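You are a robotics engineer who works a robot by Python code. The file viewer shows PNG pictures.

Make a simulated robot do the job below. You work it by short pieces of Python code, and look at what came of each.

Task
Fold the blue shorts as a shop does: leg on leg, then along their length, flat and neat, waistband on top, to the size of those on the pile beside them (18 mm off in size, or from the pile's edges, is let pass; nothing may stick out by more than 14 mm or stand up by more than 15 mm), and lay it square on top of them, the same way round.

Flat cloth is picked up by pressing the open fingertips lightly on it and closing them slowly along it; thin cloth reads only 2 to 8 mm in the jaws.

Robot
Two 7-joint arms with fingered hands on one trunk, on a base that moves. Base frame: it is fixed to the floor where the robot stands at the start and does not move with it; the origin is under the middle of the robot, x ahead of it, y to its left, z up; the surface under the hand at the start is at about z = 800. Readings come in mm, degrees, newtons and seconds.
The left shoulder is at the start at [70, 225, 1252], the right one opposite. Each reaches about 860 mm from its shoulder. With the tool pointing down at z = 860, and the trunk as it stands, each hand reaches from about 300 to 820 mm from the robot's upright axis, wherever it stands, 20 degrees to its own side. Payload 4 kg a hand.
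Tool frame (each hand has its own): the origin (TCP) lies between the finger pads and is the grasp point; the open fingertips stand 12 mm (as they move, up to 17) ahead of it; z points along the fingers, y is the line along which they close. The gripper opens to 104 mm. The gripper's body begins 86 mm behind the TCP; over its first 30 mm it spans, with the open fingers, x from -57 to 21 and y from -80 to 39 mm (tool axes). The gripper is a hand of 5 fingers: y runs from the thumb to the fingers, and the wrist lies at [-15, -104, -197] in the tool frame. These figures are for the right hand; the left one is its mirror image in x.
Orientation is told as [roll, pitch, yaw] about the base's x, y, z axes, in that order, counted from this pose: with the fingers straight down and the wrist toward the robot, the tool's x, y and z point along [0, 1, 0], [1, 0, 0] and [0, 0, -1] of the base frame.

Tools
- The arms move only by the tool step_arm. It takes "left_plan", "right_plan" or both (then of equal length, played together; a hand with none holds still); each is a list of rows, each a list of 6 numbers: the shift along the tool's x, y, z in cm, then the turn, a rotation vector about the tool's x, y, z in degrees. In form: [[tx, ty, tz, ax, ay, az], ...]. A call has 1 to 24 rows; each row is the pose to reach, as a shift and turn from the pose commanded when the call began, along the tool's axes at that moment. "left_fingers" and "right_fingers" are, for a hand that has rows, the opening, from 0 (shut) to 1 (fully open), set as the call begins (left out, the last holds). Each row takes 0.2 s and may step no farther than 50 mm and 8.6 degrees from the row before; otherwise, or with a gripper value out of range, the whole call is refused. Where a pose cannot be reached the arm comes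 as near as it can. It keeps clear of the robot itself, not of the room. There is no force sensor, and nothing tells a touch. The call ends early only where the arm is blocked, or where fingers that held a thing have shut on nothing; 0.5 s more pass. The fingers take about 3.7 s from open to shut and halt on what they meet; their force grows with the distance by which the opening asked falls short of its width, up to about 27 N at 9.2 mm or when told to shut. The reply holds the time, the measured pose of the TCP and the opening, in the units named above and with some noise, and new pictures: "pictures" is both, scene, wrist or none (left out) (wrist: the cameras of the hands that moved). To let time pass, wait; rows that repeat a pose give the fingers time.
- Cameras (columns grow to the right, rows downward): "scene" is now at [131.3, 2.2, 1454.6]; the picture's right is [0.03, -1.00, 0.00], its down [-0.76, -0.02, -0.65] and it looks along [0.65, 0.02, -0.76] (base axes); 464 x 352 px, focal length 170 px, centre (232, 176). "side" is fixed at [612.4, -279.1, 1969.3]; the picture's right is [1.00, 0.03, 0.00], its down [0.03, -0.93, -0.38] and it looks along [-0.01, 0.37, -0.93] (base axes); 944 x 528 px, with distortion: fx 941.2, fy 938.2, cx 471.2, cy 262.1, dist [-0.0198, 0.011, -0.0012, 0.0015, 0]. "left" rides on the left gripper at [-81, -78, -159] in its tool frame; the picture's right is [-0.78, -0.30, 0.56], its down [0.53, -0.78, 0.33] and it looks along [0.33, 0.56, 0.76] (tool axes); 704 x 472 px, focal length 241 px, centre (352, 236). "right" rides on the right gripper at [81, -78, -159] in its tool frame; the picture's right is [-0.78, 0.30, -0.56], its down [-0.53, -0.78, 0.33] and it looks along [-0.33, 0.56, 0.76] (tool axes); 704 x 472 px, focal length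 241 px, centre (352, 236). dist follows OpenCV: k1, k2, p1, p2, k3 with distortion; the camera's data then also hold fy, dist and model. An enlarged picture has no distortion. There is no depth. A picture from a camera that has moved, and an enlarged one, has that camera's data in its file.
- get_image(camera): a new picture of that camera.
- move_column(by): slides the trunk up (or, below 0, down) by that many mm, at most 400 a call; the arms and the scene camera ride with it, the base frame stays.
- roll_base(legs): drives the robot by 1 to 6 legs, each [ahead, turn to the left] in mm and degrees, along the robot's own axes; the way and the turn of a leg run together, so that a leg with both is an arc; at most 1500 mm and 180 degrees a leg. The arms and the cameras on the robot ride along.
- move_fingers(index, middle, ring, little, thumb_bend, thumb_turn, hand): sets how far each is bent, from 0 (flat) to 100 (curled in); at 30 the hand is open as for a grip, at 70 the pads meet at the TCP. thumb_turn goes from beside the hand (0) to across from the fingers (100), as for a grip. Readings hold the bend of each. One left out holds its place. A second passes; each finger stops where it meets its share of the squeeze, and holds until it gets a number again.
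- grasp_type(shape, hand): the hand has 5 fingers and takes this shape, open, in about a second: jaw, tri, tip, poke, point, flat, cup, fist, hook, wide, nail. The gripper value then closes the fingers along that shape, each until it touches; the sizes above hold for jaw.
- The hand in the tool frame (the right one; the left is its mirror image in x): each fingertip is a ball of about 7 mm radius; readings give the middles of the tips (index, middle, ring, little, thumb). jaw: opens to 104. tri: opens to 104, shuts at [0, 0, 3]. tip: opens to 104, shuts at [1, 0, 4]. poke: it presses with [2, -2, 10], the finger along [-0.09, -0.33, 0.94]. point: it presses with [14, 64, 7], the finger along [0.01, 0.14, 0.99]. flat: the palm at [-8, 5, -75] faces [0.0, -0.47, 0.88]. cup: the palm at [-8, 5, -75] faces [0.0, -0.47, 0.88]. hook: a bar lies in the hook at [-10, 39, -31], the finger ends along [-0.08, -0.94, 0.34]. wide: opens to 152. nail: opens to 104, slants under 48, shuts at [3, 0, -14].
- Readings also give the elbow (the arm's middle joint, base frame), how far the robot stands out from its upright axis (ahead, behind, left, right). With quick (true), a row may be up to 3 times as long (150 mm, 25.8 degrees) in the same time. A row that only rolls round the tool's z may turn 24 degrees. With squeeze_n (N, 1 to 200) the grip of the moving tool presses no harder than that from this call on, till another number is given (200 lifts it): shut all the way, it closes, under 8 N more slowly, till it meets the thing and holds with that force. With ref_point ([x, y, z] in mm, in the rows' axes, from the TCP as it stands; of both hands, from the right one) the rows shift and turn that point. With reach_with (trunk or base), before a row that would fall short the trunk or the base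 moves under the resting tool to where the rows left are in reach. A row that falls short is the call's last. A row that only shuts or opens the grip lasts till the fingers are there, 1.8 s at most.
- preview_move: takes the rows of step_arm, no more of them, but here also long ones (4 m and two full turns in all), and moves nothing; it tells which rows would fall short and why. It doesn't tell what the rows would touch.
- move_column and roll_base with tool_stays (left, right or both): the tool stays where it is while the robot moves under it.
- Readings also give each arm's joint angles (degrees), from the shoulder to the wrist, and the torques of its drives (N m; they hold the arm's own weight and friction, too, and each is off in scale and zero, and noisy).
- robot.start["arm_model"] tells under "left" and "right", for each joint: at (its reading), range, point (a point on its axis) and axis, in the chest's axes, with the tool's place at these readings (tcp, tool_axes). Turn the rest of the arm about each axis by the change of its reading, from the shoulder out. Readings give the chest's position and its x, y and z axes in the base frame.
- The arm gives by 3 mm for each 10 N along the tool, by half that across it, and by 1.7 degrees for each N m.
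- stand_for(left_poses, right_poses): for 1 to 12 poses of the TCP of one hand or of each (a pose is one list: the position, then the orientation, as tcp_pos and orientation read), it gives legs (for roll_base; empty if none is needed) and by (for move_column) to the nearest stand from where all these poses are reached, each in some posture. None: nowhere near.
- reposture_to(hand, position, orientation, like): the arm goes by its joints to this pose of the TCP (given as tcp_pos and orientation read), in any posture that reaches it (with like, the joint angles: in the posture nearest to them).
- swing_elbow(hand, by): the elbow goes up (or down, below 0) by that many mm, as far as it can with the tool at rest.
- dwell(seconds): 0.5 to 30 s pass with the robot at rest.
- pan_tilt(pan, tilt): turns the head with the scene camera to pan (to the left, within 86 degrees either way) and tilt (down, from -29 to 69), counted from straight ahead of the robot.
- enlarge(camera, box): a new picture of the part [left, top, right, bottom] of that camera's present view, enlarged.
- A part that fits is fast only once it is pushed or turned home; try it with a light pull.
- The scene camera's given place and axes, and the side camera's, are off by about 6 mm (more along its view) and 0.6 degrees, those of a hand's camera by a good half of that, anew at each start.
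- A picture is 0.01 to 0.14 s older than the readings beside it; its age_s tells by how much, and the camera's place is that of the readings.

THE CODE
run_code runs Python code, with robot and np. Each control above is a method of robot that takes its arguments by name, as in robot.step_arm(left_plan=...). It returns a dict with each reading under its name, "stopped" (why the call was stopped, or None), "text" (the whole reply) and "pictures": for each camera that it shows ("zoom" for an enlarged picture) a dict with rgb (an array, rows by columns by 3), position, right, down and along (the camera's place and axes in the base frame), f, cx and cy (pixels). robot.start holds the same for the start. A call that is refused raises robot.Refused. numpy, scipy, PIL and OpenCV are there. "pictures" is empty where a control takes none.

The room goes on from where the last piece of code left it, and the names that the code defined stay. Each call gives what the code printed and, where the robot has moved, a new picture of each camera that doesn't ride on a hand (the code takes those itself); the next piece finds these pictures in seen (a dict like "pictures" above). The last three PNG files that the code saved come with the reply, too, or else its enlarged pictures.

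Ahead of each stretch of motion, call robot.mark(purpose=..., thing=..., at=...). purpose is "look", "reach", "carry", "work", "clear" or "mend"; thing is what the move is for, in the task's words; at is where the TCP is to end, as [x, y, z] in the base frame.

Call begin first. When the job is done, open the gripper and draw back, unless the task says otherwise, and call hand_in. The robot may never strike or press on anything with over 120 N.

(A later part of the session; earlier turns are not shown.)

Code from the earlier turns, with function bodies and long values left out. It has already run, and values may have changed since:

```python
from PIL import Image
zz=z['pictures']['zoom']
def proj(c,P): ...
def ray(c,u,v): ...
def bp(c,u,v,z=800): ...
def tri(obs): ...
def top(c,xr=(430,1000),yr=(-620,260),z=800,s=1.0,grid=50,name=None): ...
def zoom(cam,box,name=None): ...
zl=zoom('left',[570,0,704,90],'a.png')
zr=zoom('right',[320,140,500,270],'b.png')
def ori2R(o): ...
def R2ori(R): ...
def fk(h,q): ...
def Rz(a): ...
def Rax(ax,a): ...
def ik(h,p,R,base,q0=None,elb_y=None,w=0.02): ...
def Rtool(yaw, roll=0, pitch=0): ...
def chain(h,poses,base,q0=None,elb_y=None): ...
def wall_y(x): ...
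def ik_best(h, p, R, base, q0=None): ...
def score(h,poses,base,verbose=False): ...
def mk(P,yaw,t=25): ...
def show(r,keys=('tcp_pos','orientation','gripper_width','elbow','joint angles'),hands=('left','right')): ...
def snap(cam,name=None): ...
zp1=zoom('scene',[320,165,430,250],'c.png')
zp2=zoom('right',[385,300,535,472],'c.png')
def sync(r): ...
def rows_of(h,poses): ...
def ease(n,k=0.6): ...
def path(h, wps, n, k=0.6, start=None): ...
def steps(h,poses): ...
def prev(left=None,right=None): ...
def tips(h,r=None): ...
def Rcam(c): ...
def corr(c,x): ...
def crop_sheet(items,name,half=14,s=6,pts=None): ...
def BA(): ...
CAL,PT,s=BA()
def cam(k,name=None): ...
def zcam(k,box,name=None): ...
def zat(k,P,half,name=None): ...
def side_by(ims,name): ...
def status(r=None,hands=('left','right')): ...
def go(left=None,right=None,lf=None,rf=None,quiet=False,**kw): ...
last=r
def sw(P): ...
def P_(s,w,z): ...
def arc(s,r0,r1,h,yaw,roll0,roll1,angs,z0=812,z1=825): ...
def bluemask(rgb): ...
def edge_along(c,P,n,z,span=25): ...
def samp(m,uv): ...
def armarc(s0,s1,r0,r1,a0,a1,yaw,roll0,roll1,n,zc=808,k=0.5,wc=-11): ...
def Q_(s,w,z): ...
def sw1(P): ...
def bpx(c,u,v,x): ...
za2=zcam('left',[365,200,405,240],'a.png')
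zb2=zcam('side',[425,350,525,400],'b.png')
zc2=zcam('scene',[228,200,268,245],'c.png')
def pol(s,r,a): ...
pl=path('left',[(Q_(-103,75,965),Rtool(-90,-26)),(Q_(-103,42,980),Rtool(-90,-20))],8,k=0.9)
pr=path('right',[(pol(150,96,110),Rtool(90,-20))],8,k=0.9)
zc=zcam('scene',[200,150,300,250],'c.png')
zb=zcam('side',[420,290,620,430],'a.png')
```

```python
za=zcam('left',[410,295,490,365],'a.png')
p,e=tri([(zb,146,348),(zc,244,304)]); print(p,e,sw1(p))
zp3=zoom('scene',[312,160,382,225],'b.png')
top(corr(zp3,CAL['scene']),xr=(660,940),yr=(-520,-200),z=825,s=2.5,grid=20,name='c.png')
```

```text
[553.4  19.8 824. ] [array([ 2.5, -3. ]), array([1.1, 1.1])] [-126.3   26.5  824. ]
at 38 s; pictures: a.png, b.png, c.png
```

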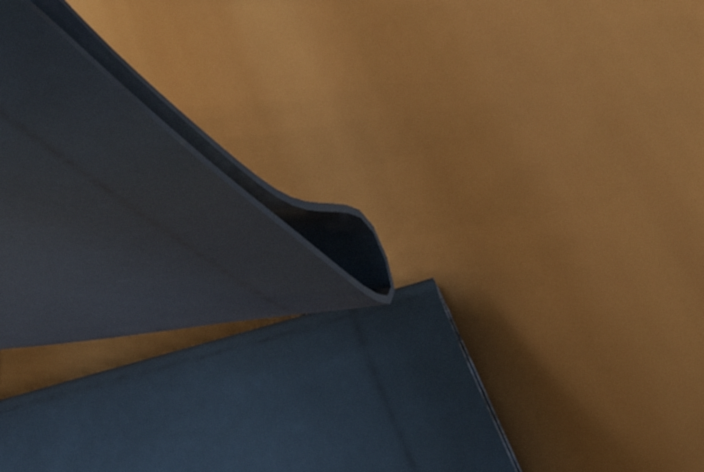

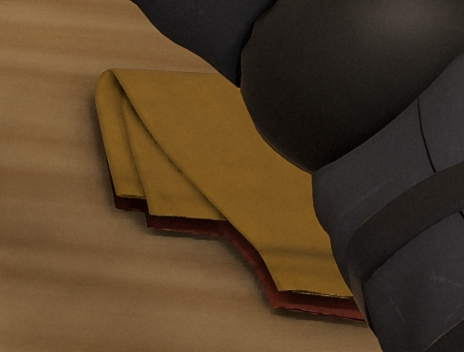

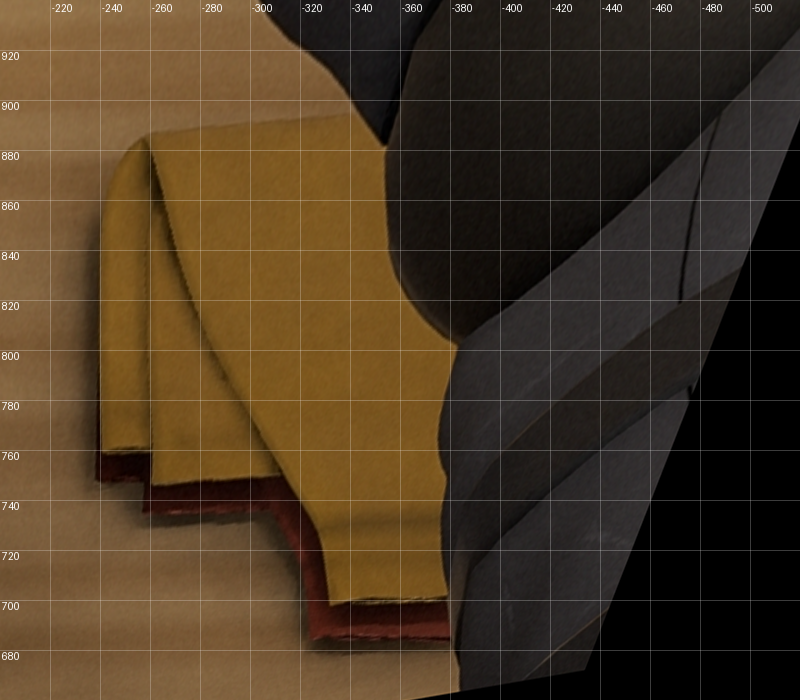

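```python
robot.mark(purpose='work',thing='blue shorts',at=Q_(150,96,830).tolist())
pl=path('left',[(Q_(-103,50,960),Rtool(-90,-21)),(Q_(-103,66,937),Rtool(-90,-23)),(Q_(-103,105,896),Rtool(-90,-27)),(Q_(-103,166,831),Rtool(-90,-33))],16,k=0.7)
pr=path('right',[(Q_(150,70,868),Rtool(90,-25)),(Q_(150,97,830),Rtool(90,-30))],16,k=0.7)
r=go(pl,pr)
za=zcam('left',[320,190,440,340],'a.png'); zc=zcam('scene',[185,150,285,250],'b.png');S=cam('side'); top(S,xr=(500,920),yr=(-80,280),z=808,s=2,grid=20,name='c.png')
```

```text
left tcp [571.7, 160.0, 831.1] err [ 0.4 -0.1  0.1] [-0.1 -0.1  0.1] w 0.0 elbow [328.0, 537.0, 1002.0] q [34.7, 55.7, -61.7, 108.5, 127.9, -45.9, -84.0]
right tcp [827.2, 100.7, 829.9] err [ 0.4 -0.2 -0.1] [ 0.1 -0.2 -0.1] w 0.0 elbow [623.0, -110.0, 1085.0] q [76.1, -1.8, -81.1, 39.0, 79.0, -79.9, -45.6]
at 42 s; pictures: scene, side, a.png, b.png, c.png
```

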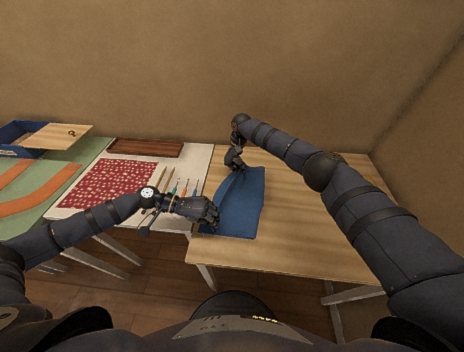

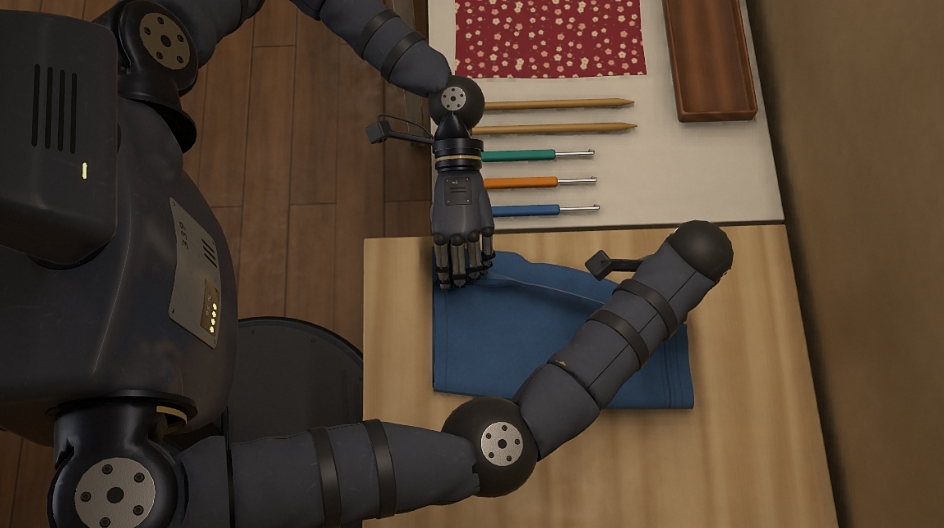

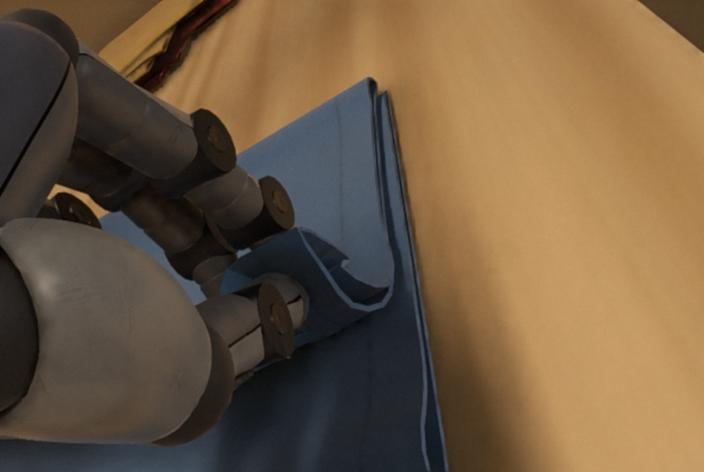

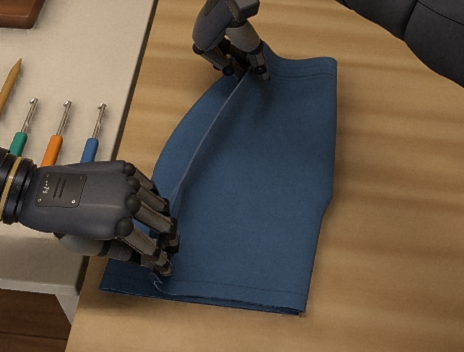

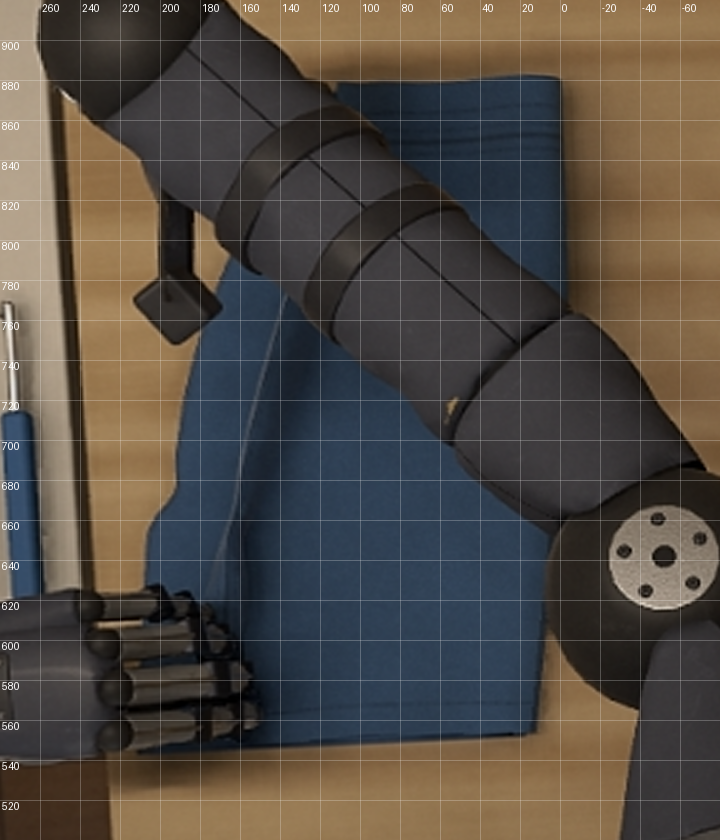

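```python
robot.mark(purpose='clear',thing='blue shorts',at=Q_(148,150,850).tolist())
pl=path('left',[(Q_(-103,170,832),Rtool(-90,-32)),(Q_(-103,232,846),Rtool(-90,-24))],9,k=1)
pr=path('right',[(Q_(150,103,831),Rtool(90,-29)),(Q_(148,152,848),Rtool(90,-12))],9,k=1)
pl2=path('left',[([590,290,915],Rtool(-55,-10)),([620,330,960],Rtool(-15))],13,k=0.6,start=pl[-1])
pr2=path('right',[([838,160,890],Rtool(75,-4)),([865,140,905],Rtool(45))],13,k=0.6,start=pr[-1])
prev(pl+pl2,pr+pr2)
r=go(pl+pl2,pr+pr2,lf=0.45,rf=0.45)
Rr=cam('right','a.png'); Ll=cam('left','b.png');S=cam('side'); top(S,xr=(500,920),yr=(-80,280),z=808,s=2,grid=20,name='c.png')
```

```text
L steps (np.float64(18.3), np.float64(8.1))
R steps (np.float64(11.8), np.float64(4.9))
every row is in reach
left fingertips at the last pose, as now bent (base frame): [[628.0, 320.0, 955.0], [629.0, 339.0, 955.0], [626.0, 357.0, 959.0], [631.0, 370.0, 972.0], [618.0, 329.0, 959.0]]
right fingertips at the last pose, as now bent (base frame): [[861.0, 147.0, 901.0], [876.0, 136.0, 900.0], [885.0, 122.0, 904.0], [899.0, 113.0, 917.0], [858.0, 132.0, 900.0]]
left tcp [620.2, 330.0, 960.2] err [ 0.2 -0.   0.2] [ 0.2 -0.   0.1] w 46.8 elbow [302.0, 583.0, 1123.0] q [64.5, 73.8, -62.7, 132.7, 63.2, -67.7, 40.9]
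right tcp [865.2, 139.9, 904.6] err [ 0.2 -0.1 -0.4] [-0.2  0.2 -0.2] w 47.1 elbow [632.0, -203.0, 1085.0] q [75.5, 14.3, -75.6, 67.4, 65.6, -58.2, 12.2]
at 47 s; pictures: scene, side, a.png, b.png, c.png
```

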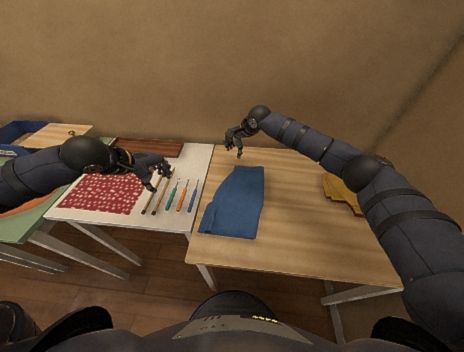

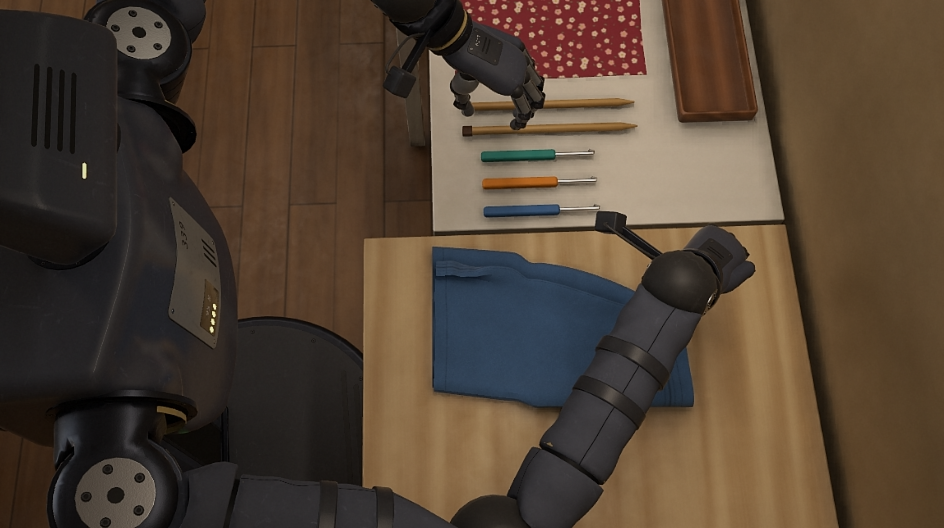

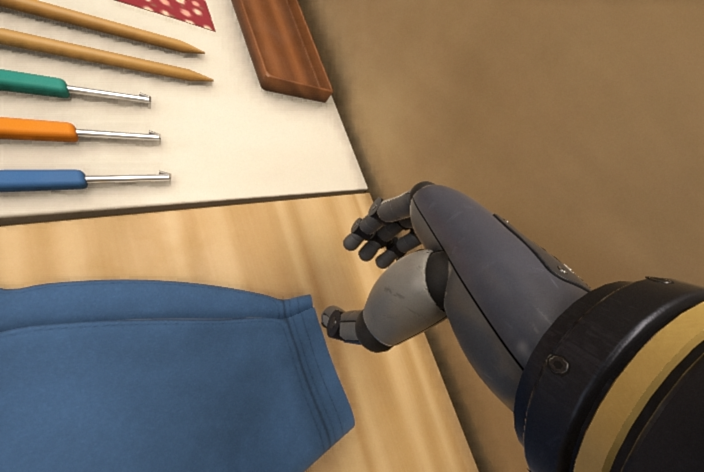

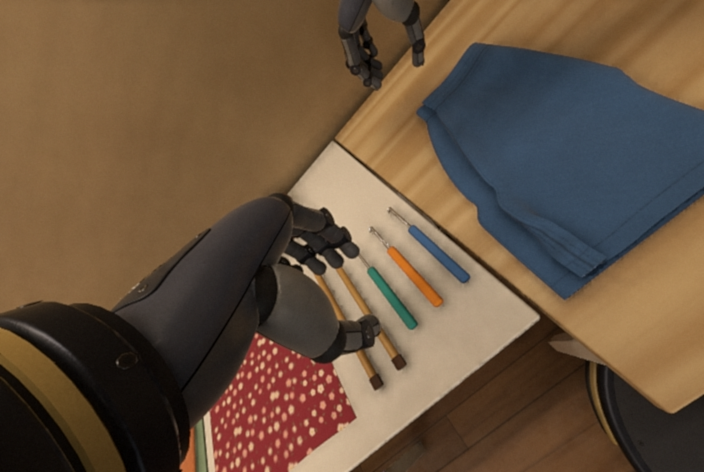

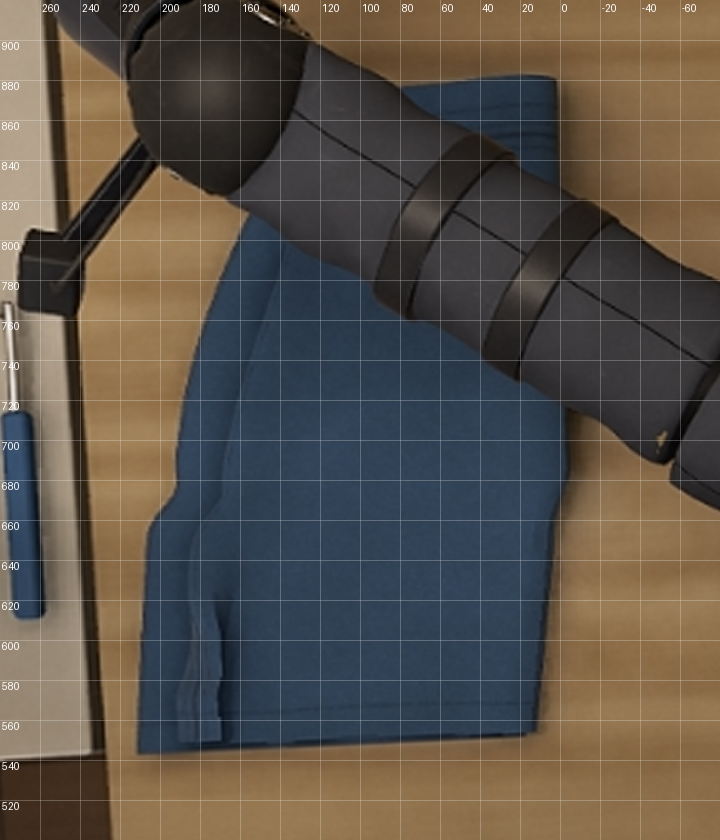

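```python
def bright(c,name,k=1.5):
    im=np.clip((c['rgb']/255.)**0.7*300,0,255).astype(np.uint8); Image.fromarray(im).resize((int(im.shape[1]*k),int(im.shape[0]*k)),Image.BICUBIC).save(name)
za=zcam('left',[500,190,650,310]); bright(za,'a.png')
zc=zcam('scene',[192,200,242,245]); bright(zc,'b.png',2)
zb=zcam('side',[420,235,560,320]); bright(zb,'c.png',1)
```

```text
at 47 s; pictures: a.png, b.png, c.png
```

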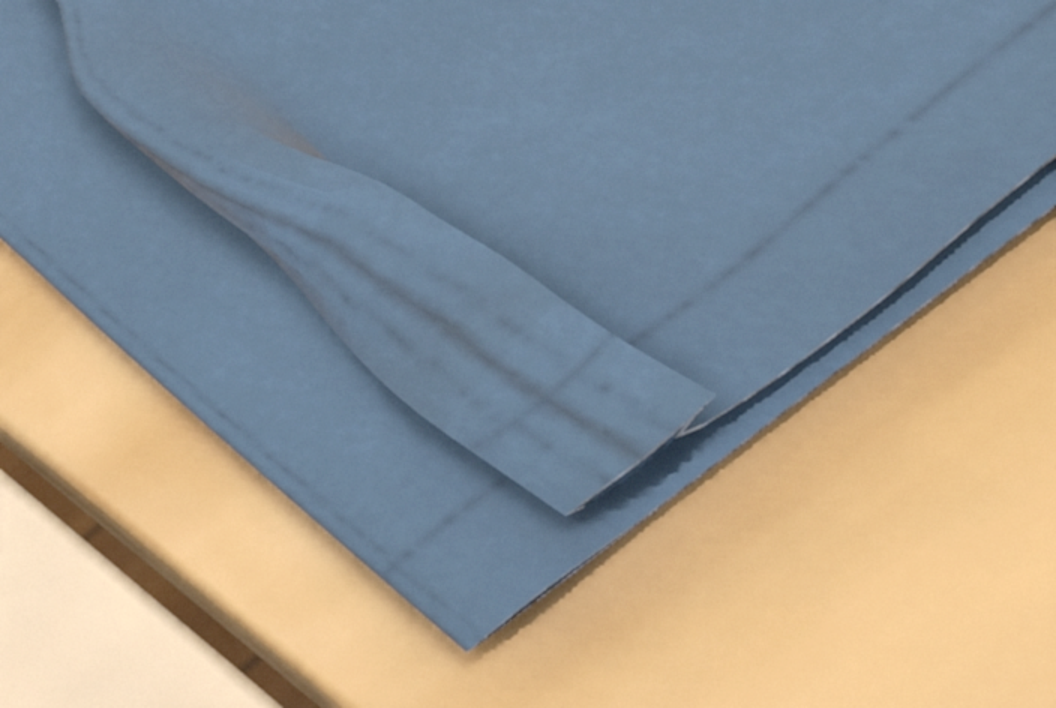

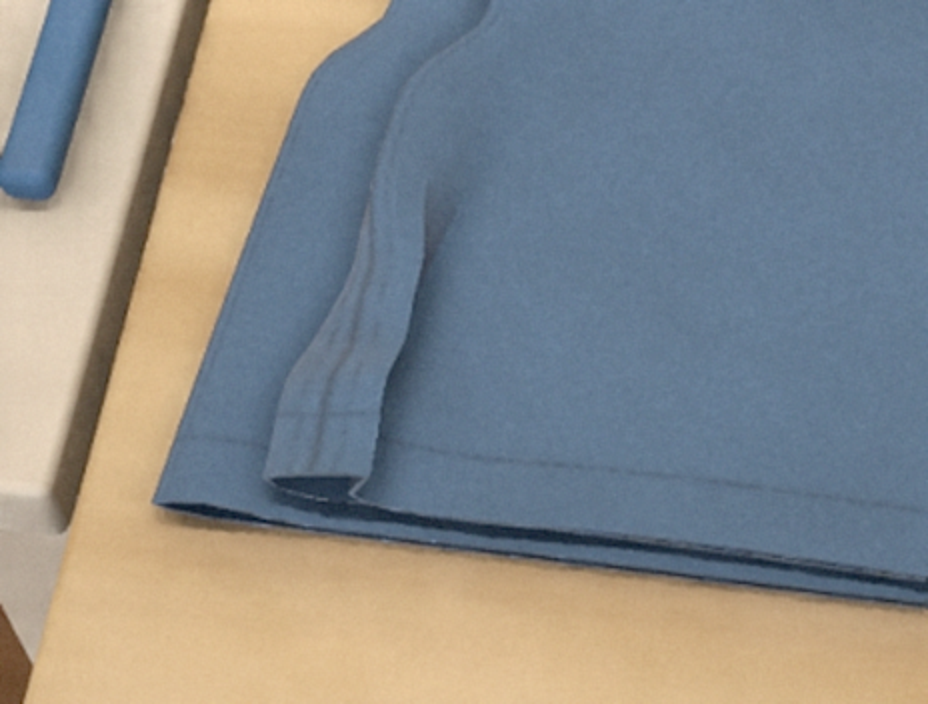

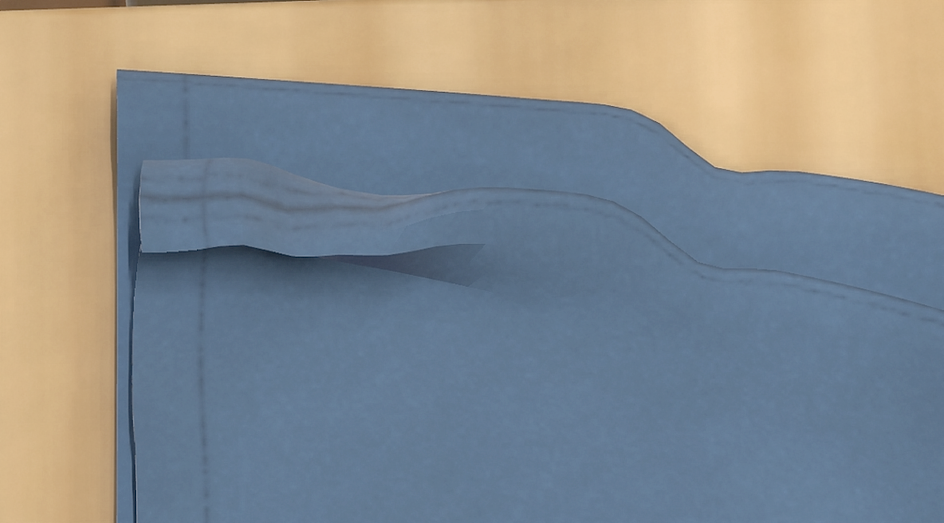

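```python
print('lip',tri([(za,713/1.5,400/1.5),(zb,142,252),(zc,368/2,477/2)]))
print('outer',tri([(za,570/1.5,516/1.5),(zb,143,160),(zc,263/2,478/2)]))
print('bottom corner',tri([(za,468/1.5,651/1.5),(zb,118,70),(zc,153/2,502/2)]))
print('hem line',tri([(za,622/1.5,346/1.5),(zb,201,280),(zc,392/2,441/2)]))
w1=zcam('right',[250,275,390,455]); bright(w1,'a.png')
w2=zcam('left',[400,30,520,150]); bright(w2,'b.png')
w3=zcam('scene',[222,155,272,195]); bright(w3,'c.png',2)
```

```text
lip (array([550.9, 164.7, 820. ]), [array([ 0.1, -1. ]), array([0.6, 0.6]), array([-0.6,  0.4])])
outer (array([549.6, 188.7, 813.4]), [array([-0.7, -0.7]), array([-0.5,  0.7]), array([-0.3,  0. ])])
bottom corner (array([542.8, 212.8, 806.3]), [array([-0.4, -0.7]), array([-0.1,  0.2]), array([-0.2,  0.2])])
hem line (array([563.7, 162.8, 810.9]), [array([1.8, 1.6]), array([ 2.2, -1.8]), array([1.1, 0.1])])
at 47 s; pictures: a.png, b.png, c.png
```

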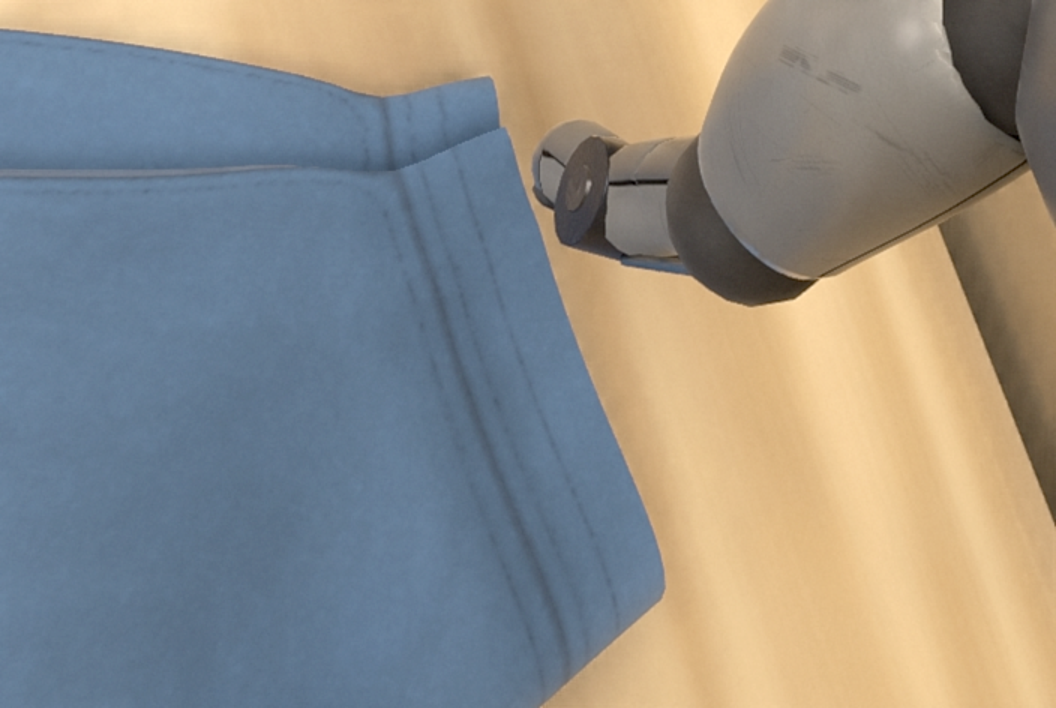

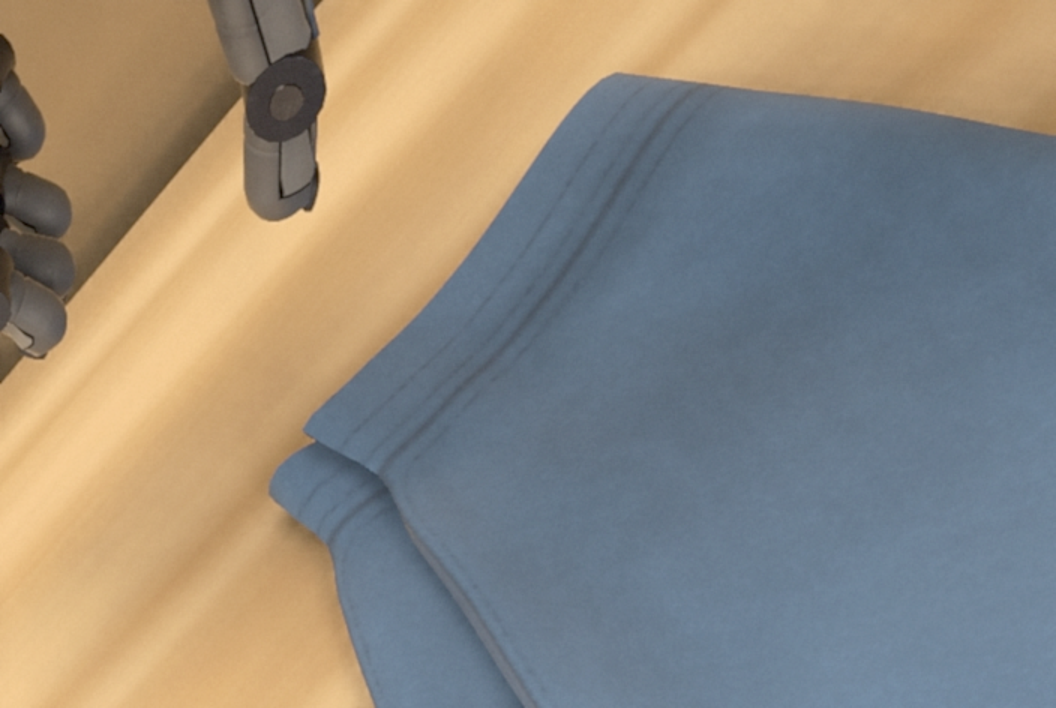

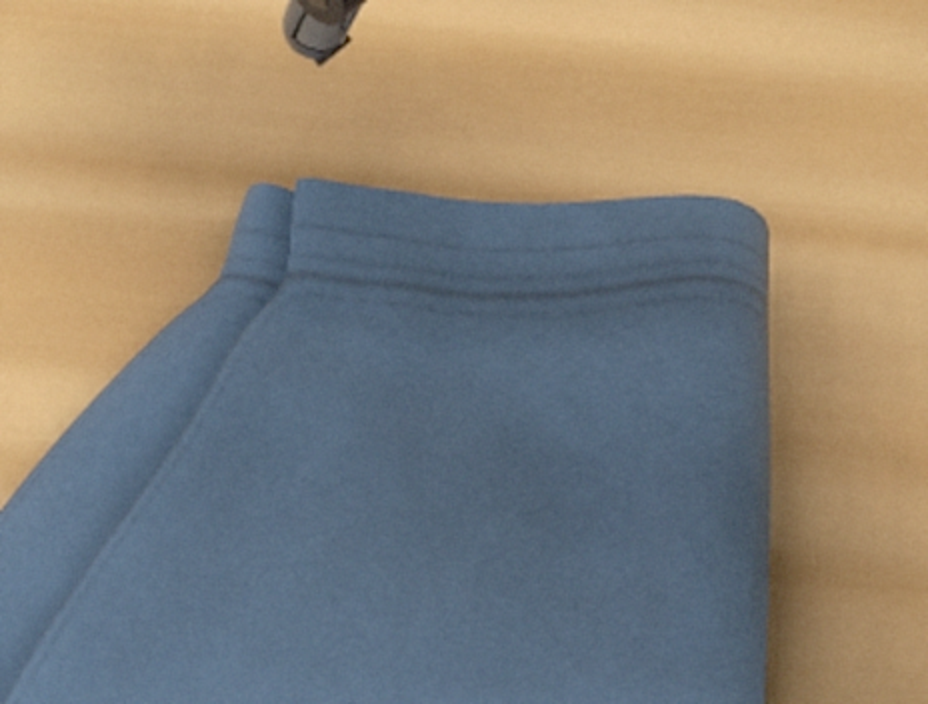

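```python
print('topcorner',tri([(w1,506/1.5,129/1.5),(w2,304/1.5,432/1.5),(w3,295/2,184/2)]))
print('botcorner',tri([(w1,492/1.5,78/1.5),(w2,270/1.5,494/1.5),(w3,247/2,190/2)]))
robot.mark(purpose='work',thing='blue shorts',at=[566,240,828])
pa=path('left',[([580,215,880],Rtool(-70,5)),([569,174,838],Rtool(-85,8)),([569,174,825.5],Rtool(-85,8))],14,k=0.7)
pb=path('left',[([566,225,825],Rtool(-85,8)),([565,242,830],Rtool(-85,8)),([565,255,865],Rtool(-80,5))],10,k=0.4,start=pa[-1])
prev(pa+pb)
r=go(pa+pb)
zc=zcam('scene',[192,200,242,245]); bright(zc,'b.png',2)
Ll=cam('left','a.png')
```

```text
topcorner (array([872.1, 122.4, 819.2]), [array([-1.3,  0.1]), array([-1. ,  0.6]), array([ 1.1, -0.8])])
botcorner (array([877.7, 136.2, 807.9]), [array([-0.5,  0. ]), array([-1.5, -0.5]), array([0.5, 0.7])])
L steps (np.float64(23.5), np.float64(7.2))
every row is in reach
left fingertips at the last pose, as now bent (base frame): [[566.0, 225.0, 859.0], [582.0, 229.0, 859.0], [598.0, 231.0, 863.0], [614.0, 232.0, 875.0], [557.0, 286.0, 865.0]]
left tcp [565.0, 254.8, 865.1] err [ 0.  -0.2  0.1] [ 0.1 -0.  -0.2] w 46.8 elbow [341.0, 566.0, 1083.0] q [58.1, 64.5, -71.4, 124.5, 88.3, -60.2, -31.2]
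at 52 s; pictures: scene, side, b.png, a.png
```

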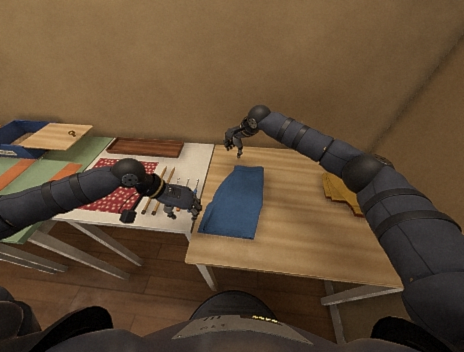

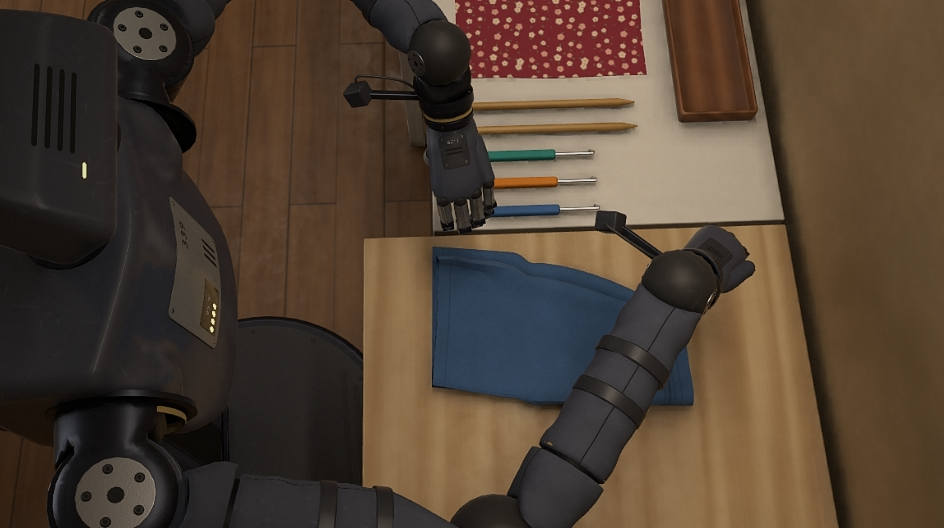

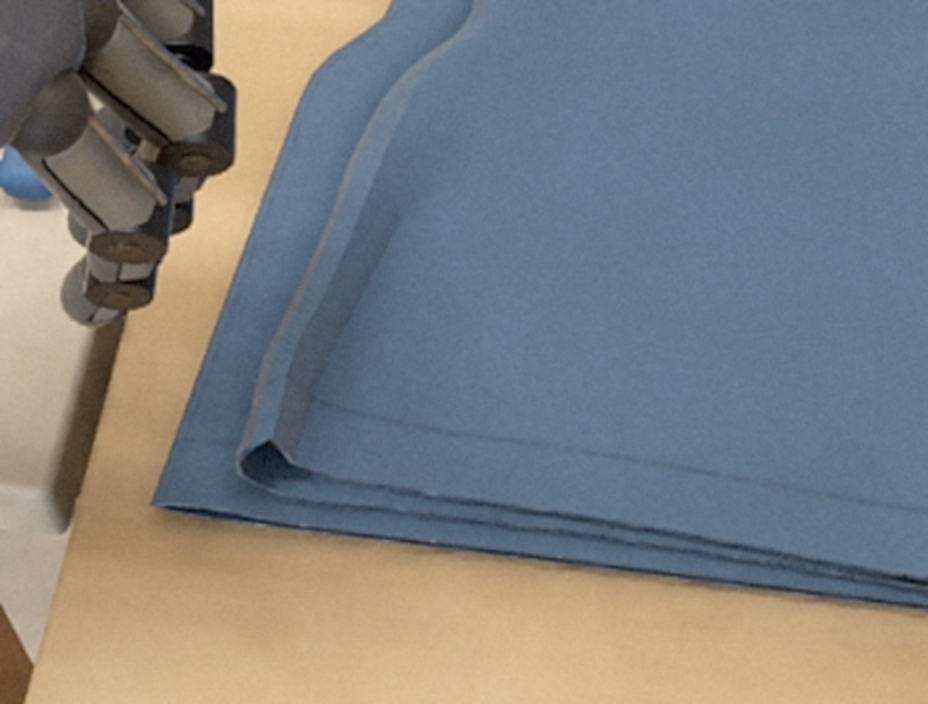

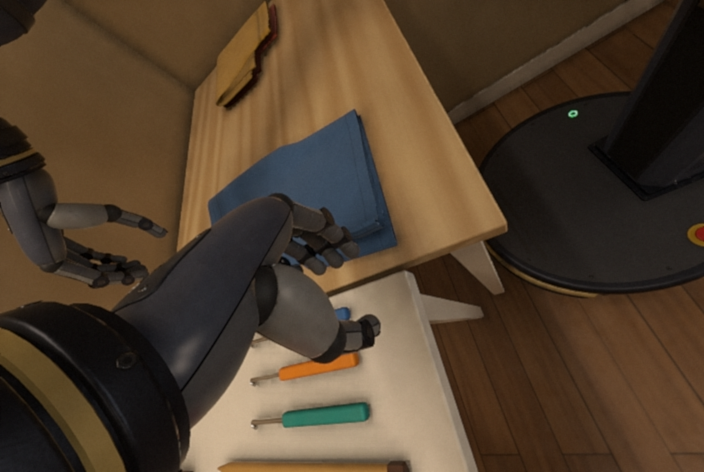

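```python
za=zcam('left',[340,190,415,260]); bright(za,'a.png')
zb=zcam('side',[420,235,560,320]); bright(zb,'b.png',1)
zpL=zcam('left',[195,0,295,115]); bright(zpL,'c.png')
```

```text
at 52 s; pictures: a.png, b.png, c.png
```

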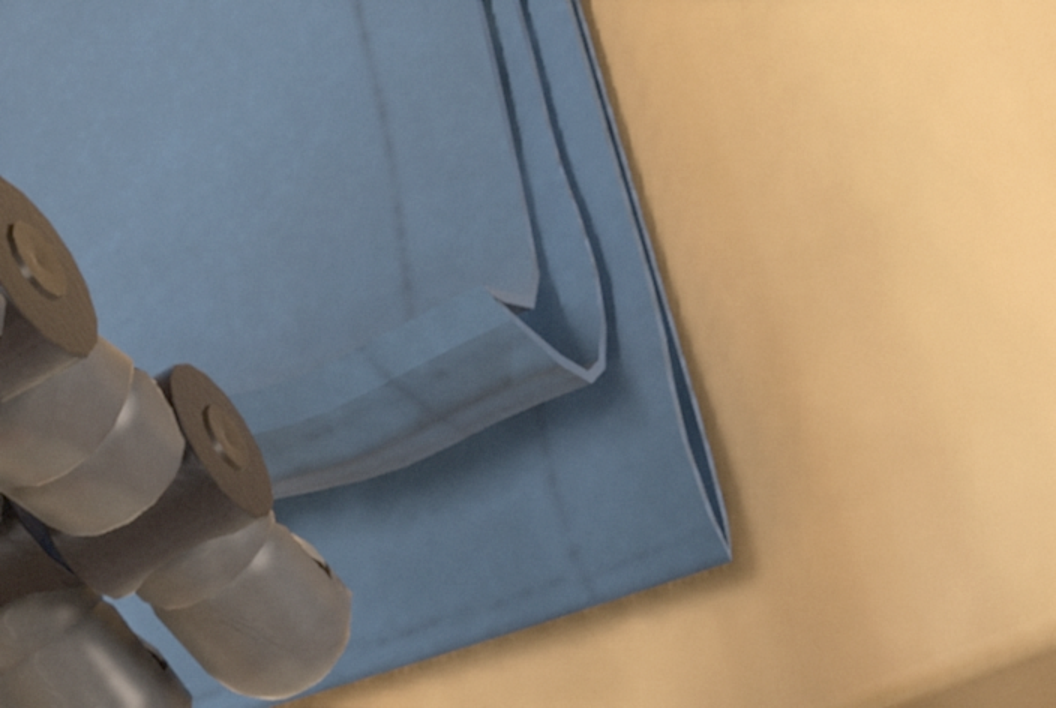

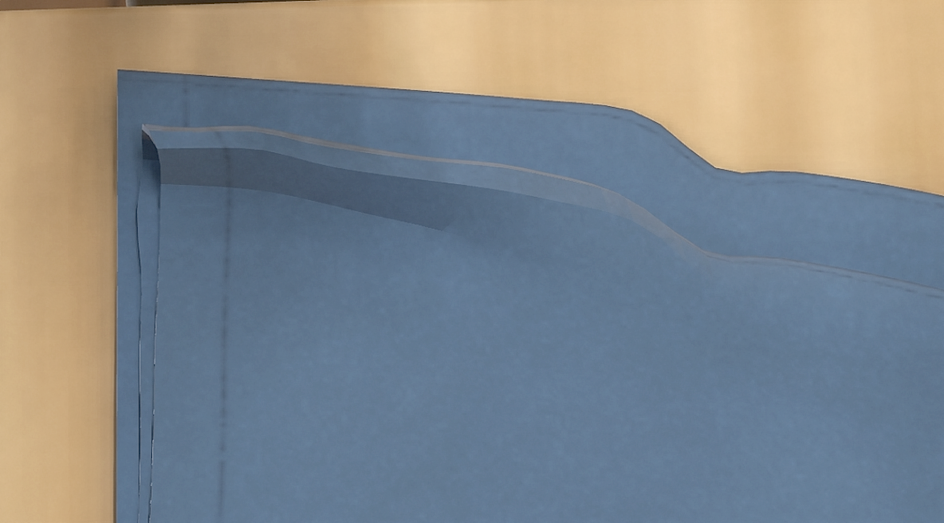

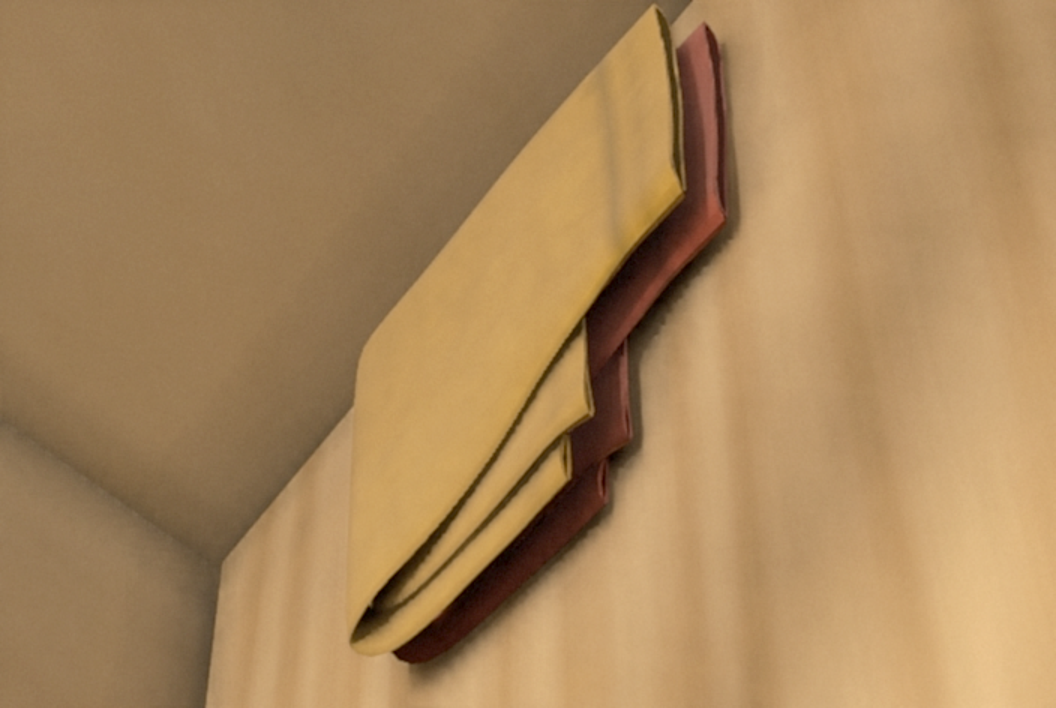

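```python
print('ridge',tri([(za,488/1.5,291/1.5),(zb,160,149),(zc,270/2,441/2)]))
print('outer',tri([(za,592/1.5,381/1.5),(zb,143,125),(zc,237/2,463/2)]))
print('valley',tri([(za,533/1.5,306/1.5),(zb,161,184),(zc,293/2,462/2)]))
czp3=corr(zp3,CAL['scene']); czp1=corr(zp1,CAL['scene']); czp2=corr(zp2,CAL['right']); czl=corr(zl,CAL['left']); czr=corr(zr,CAL['right']); czz=corr(zz,CAL['scene'])
print('Y waist L',tri([(zpL,686/1.5,192/1.5),(czp1,201,254),(czp2,297,374),(czp3,280,291)]))
print('Y waist R',tri([(zpL,656/1.5,4/1.5),(czp1,364,281)]))
print('Y hem1',tri([(zpL,571/1.5,478/1.5),(czl,440,171),(czp3,116,195)]))
print('Y hem2',tri([(zpL,592/1.5,416/1.5),(czl,580,123),(czp3,148,215)]))
print('Y fold L',tri([(zpL,352/1.5,636/1.5),(czp3,110,69),(czr,248,82)]))
print('R waist L',tri([(zpL,725/1.5,217/1.5),(czp3,273,306),(czp2,276,376)]))
for z in (825,830,835): print(z,'fold R',bp(czz,336,103,z),bp(zpL,362/1.5,350/1.5,z),'fold line',bp(czz,265,107,z),bp(czp3,200,73,z))
```

```text
ridge (array([554. , 186.5, 825.6]), [array([ 6.2, -1.7]), array([0.5, 0.1]), array([ 0.4, -2. ])])
outer (array([550. , 195.1, 816.8]), [array([-1.6, -2.2]), array([2.1, 2.4]), array([-1.9,  0.9])])
valley (array([554.5, 183.3, 813.6]), [array([ 5.7, -3.8]), array([ 3.1, -0.3]), array([-0.3, -0.9])])
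Y waist L (array([ 701.3, -334.9,  820.8]), [array([ 1.7, -0.9]), array([0.6, 0.1]), array([ 0.7, -0.8]), array([-1.3, -0.8])])
Y waist R (array([ 707.4, -454.7,  828.1]), [array([ 0.9, -0.2]), array([-0.1, -0.6])])
Y hem1 (array([ 764. , -242.8,  819.4]), [array([ 1.1, -0. ]), array([ 0.6, -2.1]), array([-0.5, -0.2])])
Y hem2 (array([ 750.1, -261.7,  820.6]), [array([ 2.8, -1.2]), array([-3. , -0.1]), array([-0.2, -1.4])])
Y fold L (array([ 881.7, -254.8,  827.6]), [array([2.4, 0.3]), array([-1.5,  1. ]), array([ 3.1, -1.8])])
R waist L (array([ 697.5, -336.8,  807. ]), [array([ 1.4, -0.5]), array([-0.7, -0.3]), array([ 1.1, -0.5])])
825 fold R [ 899.3 -447.   825. ] [ 908.2 -464.3  825. ] fold line [ 880.3 -268.2  825. ] [ 893.1 -327.4  825. ]
830 fold R [ 893.3 -443.5  830. ] [ 897.3 -445.4  830. ] fold line [ 874.3 -266.   830. ] [ 888. -324.  830.]
835 fold R [ 887.2 -440.   835. ] [ 886.3 -426.4  835. ] fold line [ 868.4 -263.9  835. ] [ 882.9 -320.5  835. ]
at 52 s; pictures: none, as the robot has not moved
```

```python
def tcp_for_finger(h,R,target,idx=(0,1)):
    ft=np.mean([last[h+'_fingertips'][i] for i in idx],axis=0); return np.array(target,float)-R@ft
Rp=Rtool(-90,8)
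A=tcp_for_finger('left',Rp,[569,176,838]); B=tcp_for_finger('left',Rp,[569,183,824]); C=tcp_for_finger('left',Rp,[568.5,196,814.5]); D=tcp_for_finger('left',Rp,[568.5,197,811])
robot.mark(purpose='work',thing='blue shorts',at=D.tolist())
pa=path('left',[(A,Rp),(B,Rp),(C,Rp),(D,Rp)],12,k=0.9)
r=go(pa+[pa[-1]]*2); status(hands=['left'])
za=zat('left',[570,195,810],60); bright(za,'a.png')
r=go(path('left',[(D+[0,2,25],Rp),(D+[5,25,60],Rtool(-80,5))],6,k=0.8))
zc=zcam('scene',[192,200,242,245]); bright(zc,'b.png',2)
za=zat('left',[570,195,810],45); bright(za,'c.png')
```

```text
left tcp [564.5, 225.9, 819.8] err [-0.  -0.7  0.9] [-0.2 -0.2  0.2] w 46.8 elbow [378.0, 543.0, 1056.0] q [57.3, 55.8, -76.8, 119.8, 84.1, -62.1, -36.5]
left tips [[559.9, 195.6, 812.0], [577.3, 196.9, 812.0], [592.9, 196.5, 815.7], [609.7, 195.0, 827.0], [562.4, 258.0, 821.8]] bend [52.0, 52.0, 52.0, 52.0, 51.0, 100.0] tq [9.62, 3.94, 4.07, 2.6, 0.31, 0.1, -0.05]
left tcp [568.9, 251.5, 878.9] err [-0.6 -0.1  0. ] [-0.2  0.1  0.2] w 47.4 elbow [346.0, 565.0, 1086.0] q [60.1, 63.9, -70.7, 124.7, 89.7, -61.8, -29.7]
at 57 s; pictures: scene, side, a.png, b.png, c.png
```

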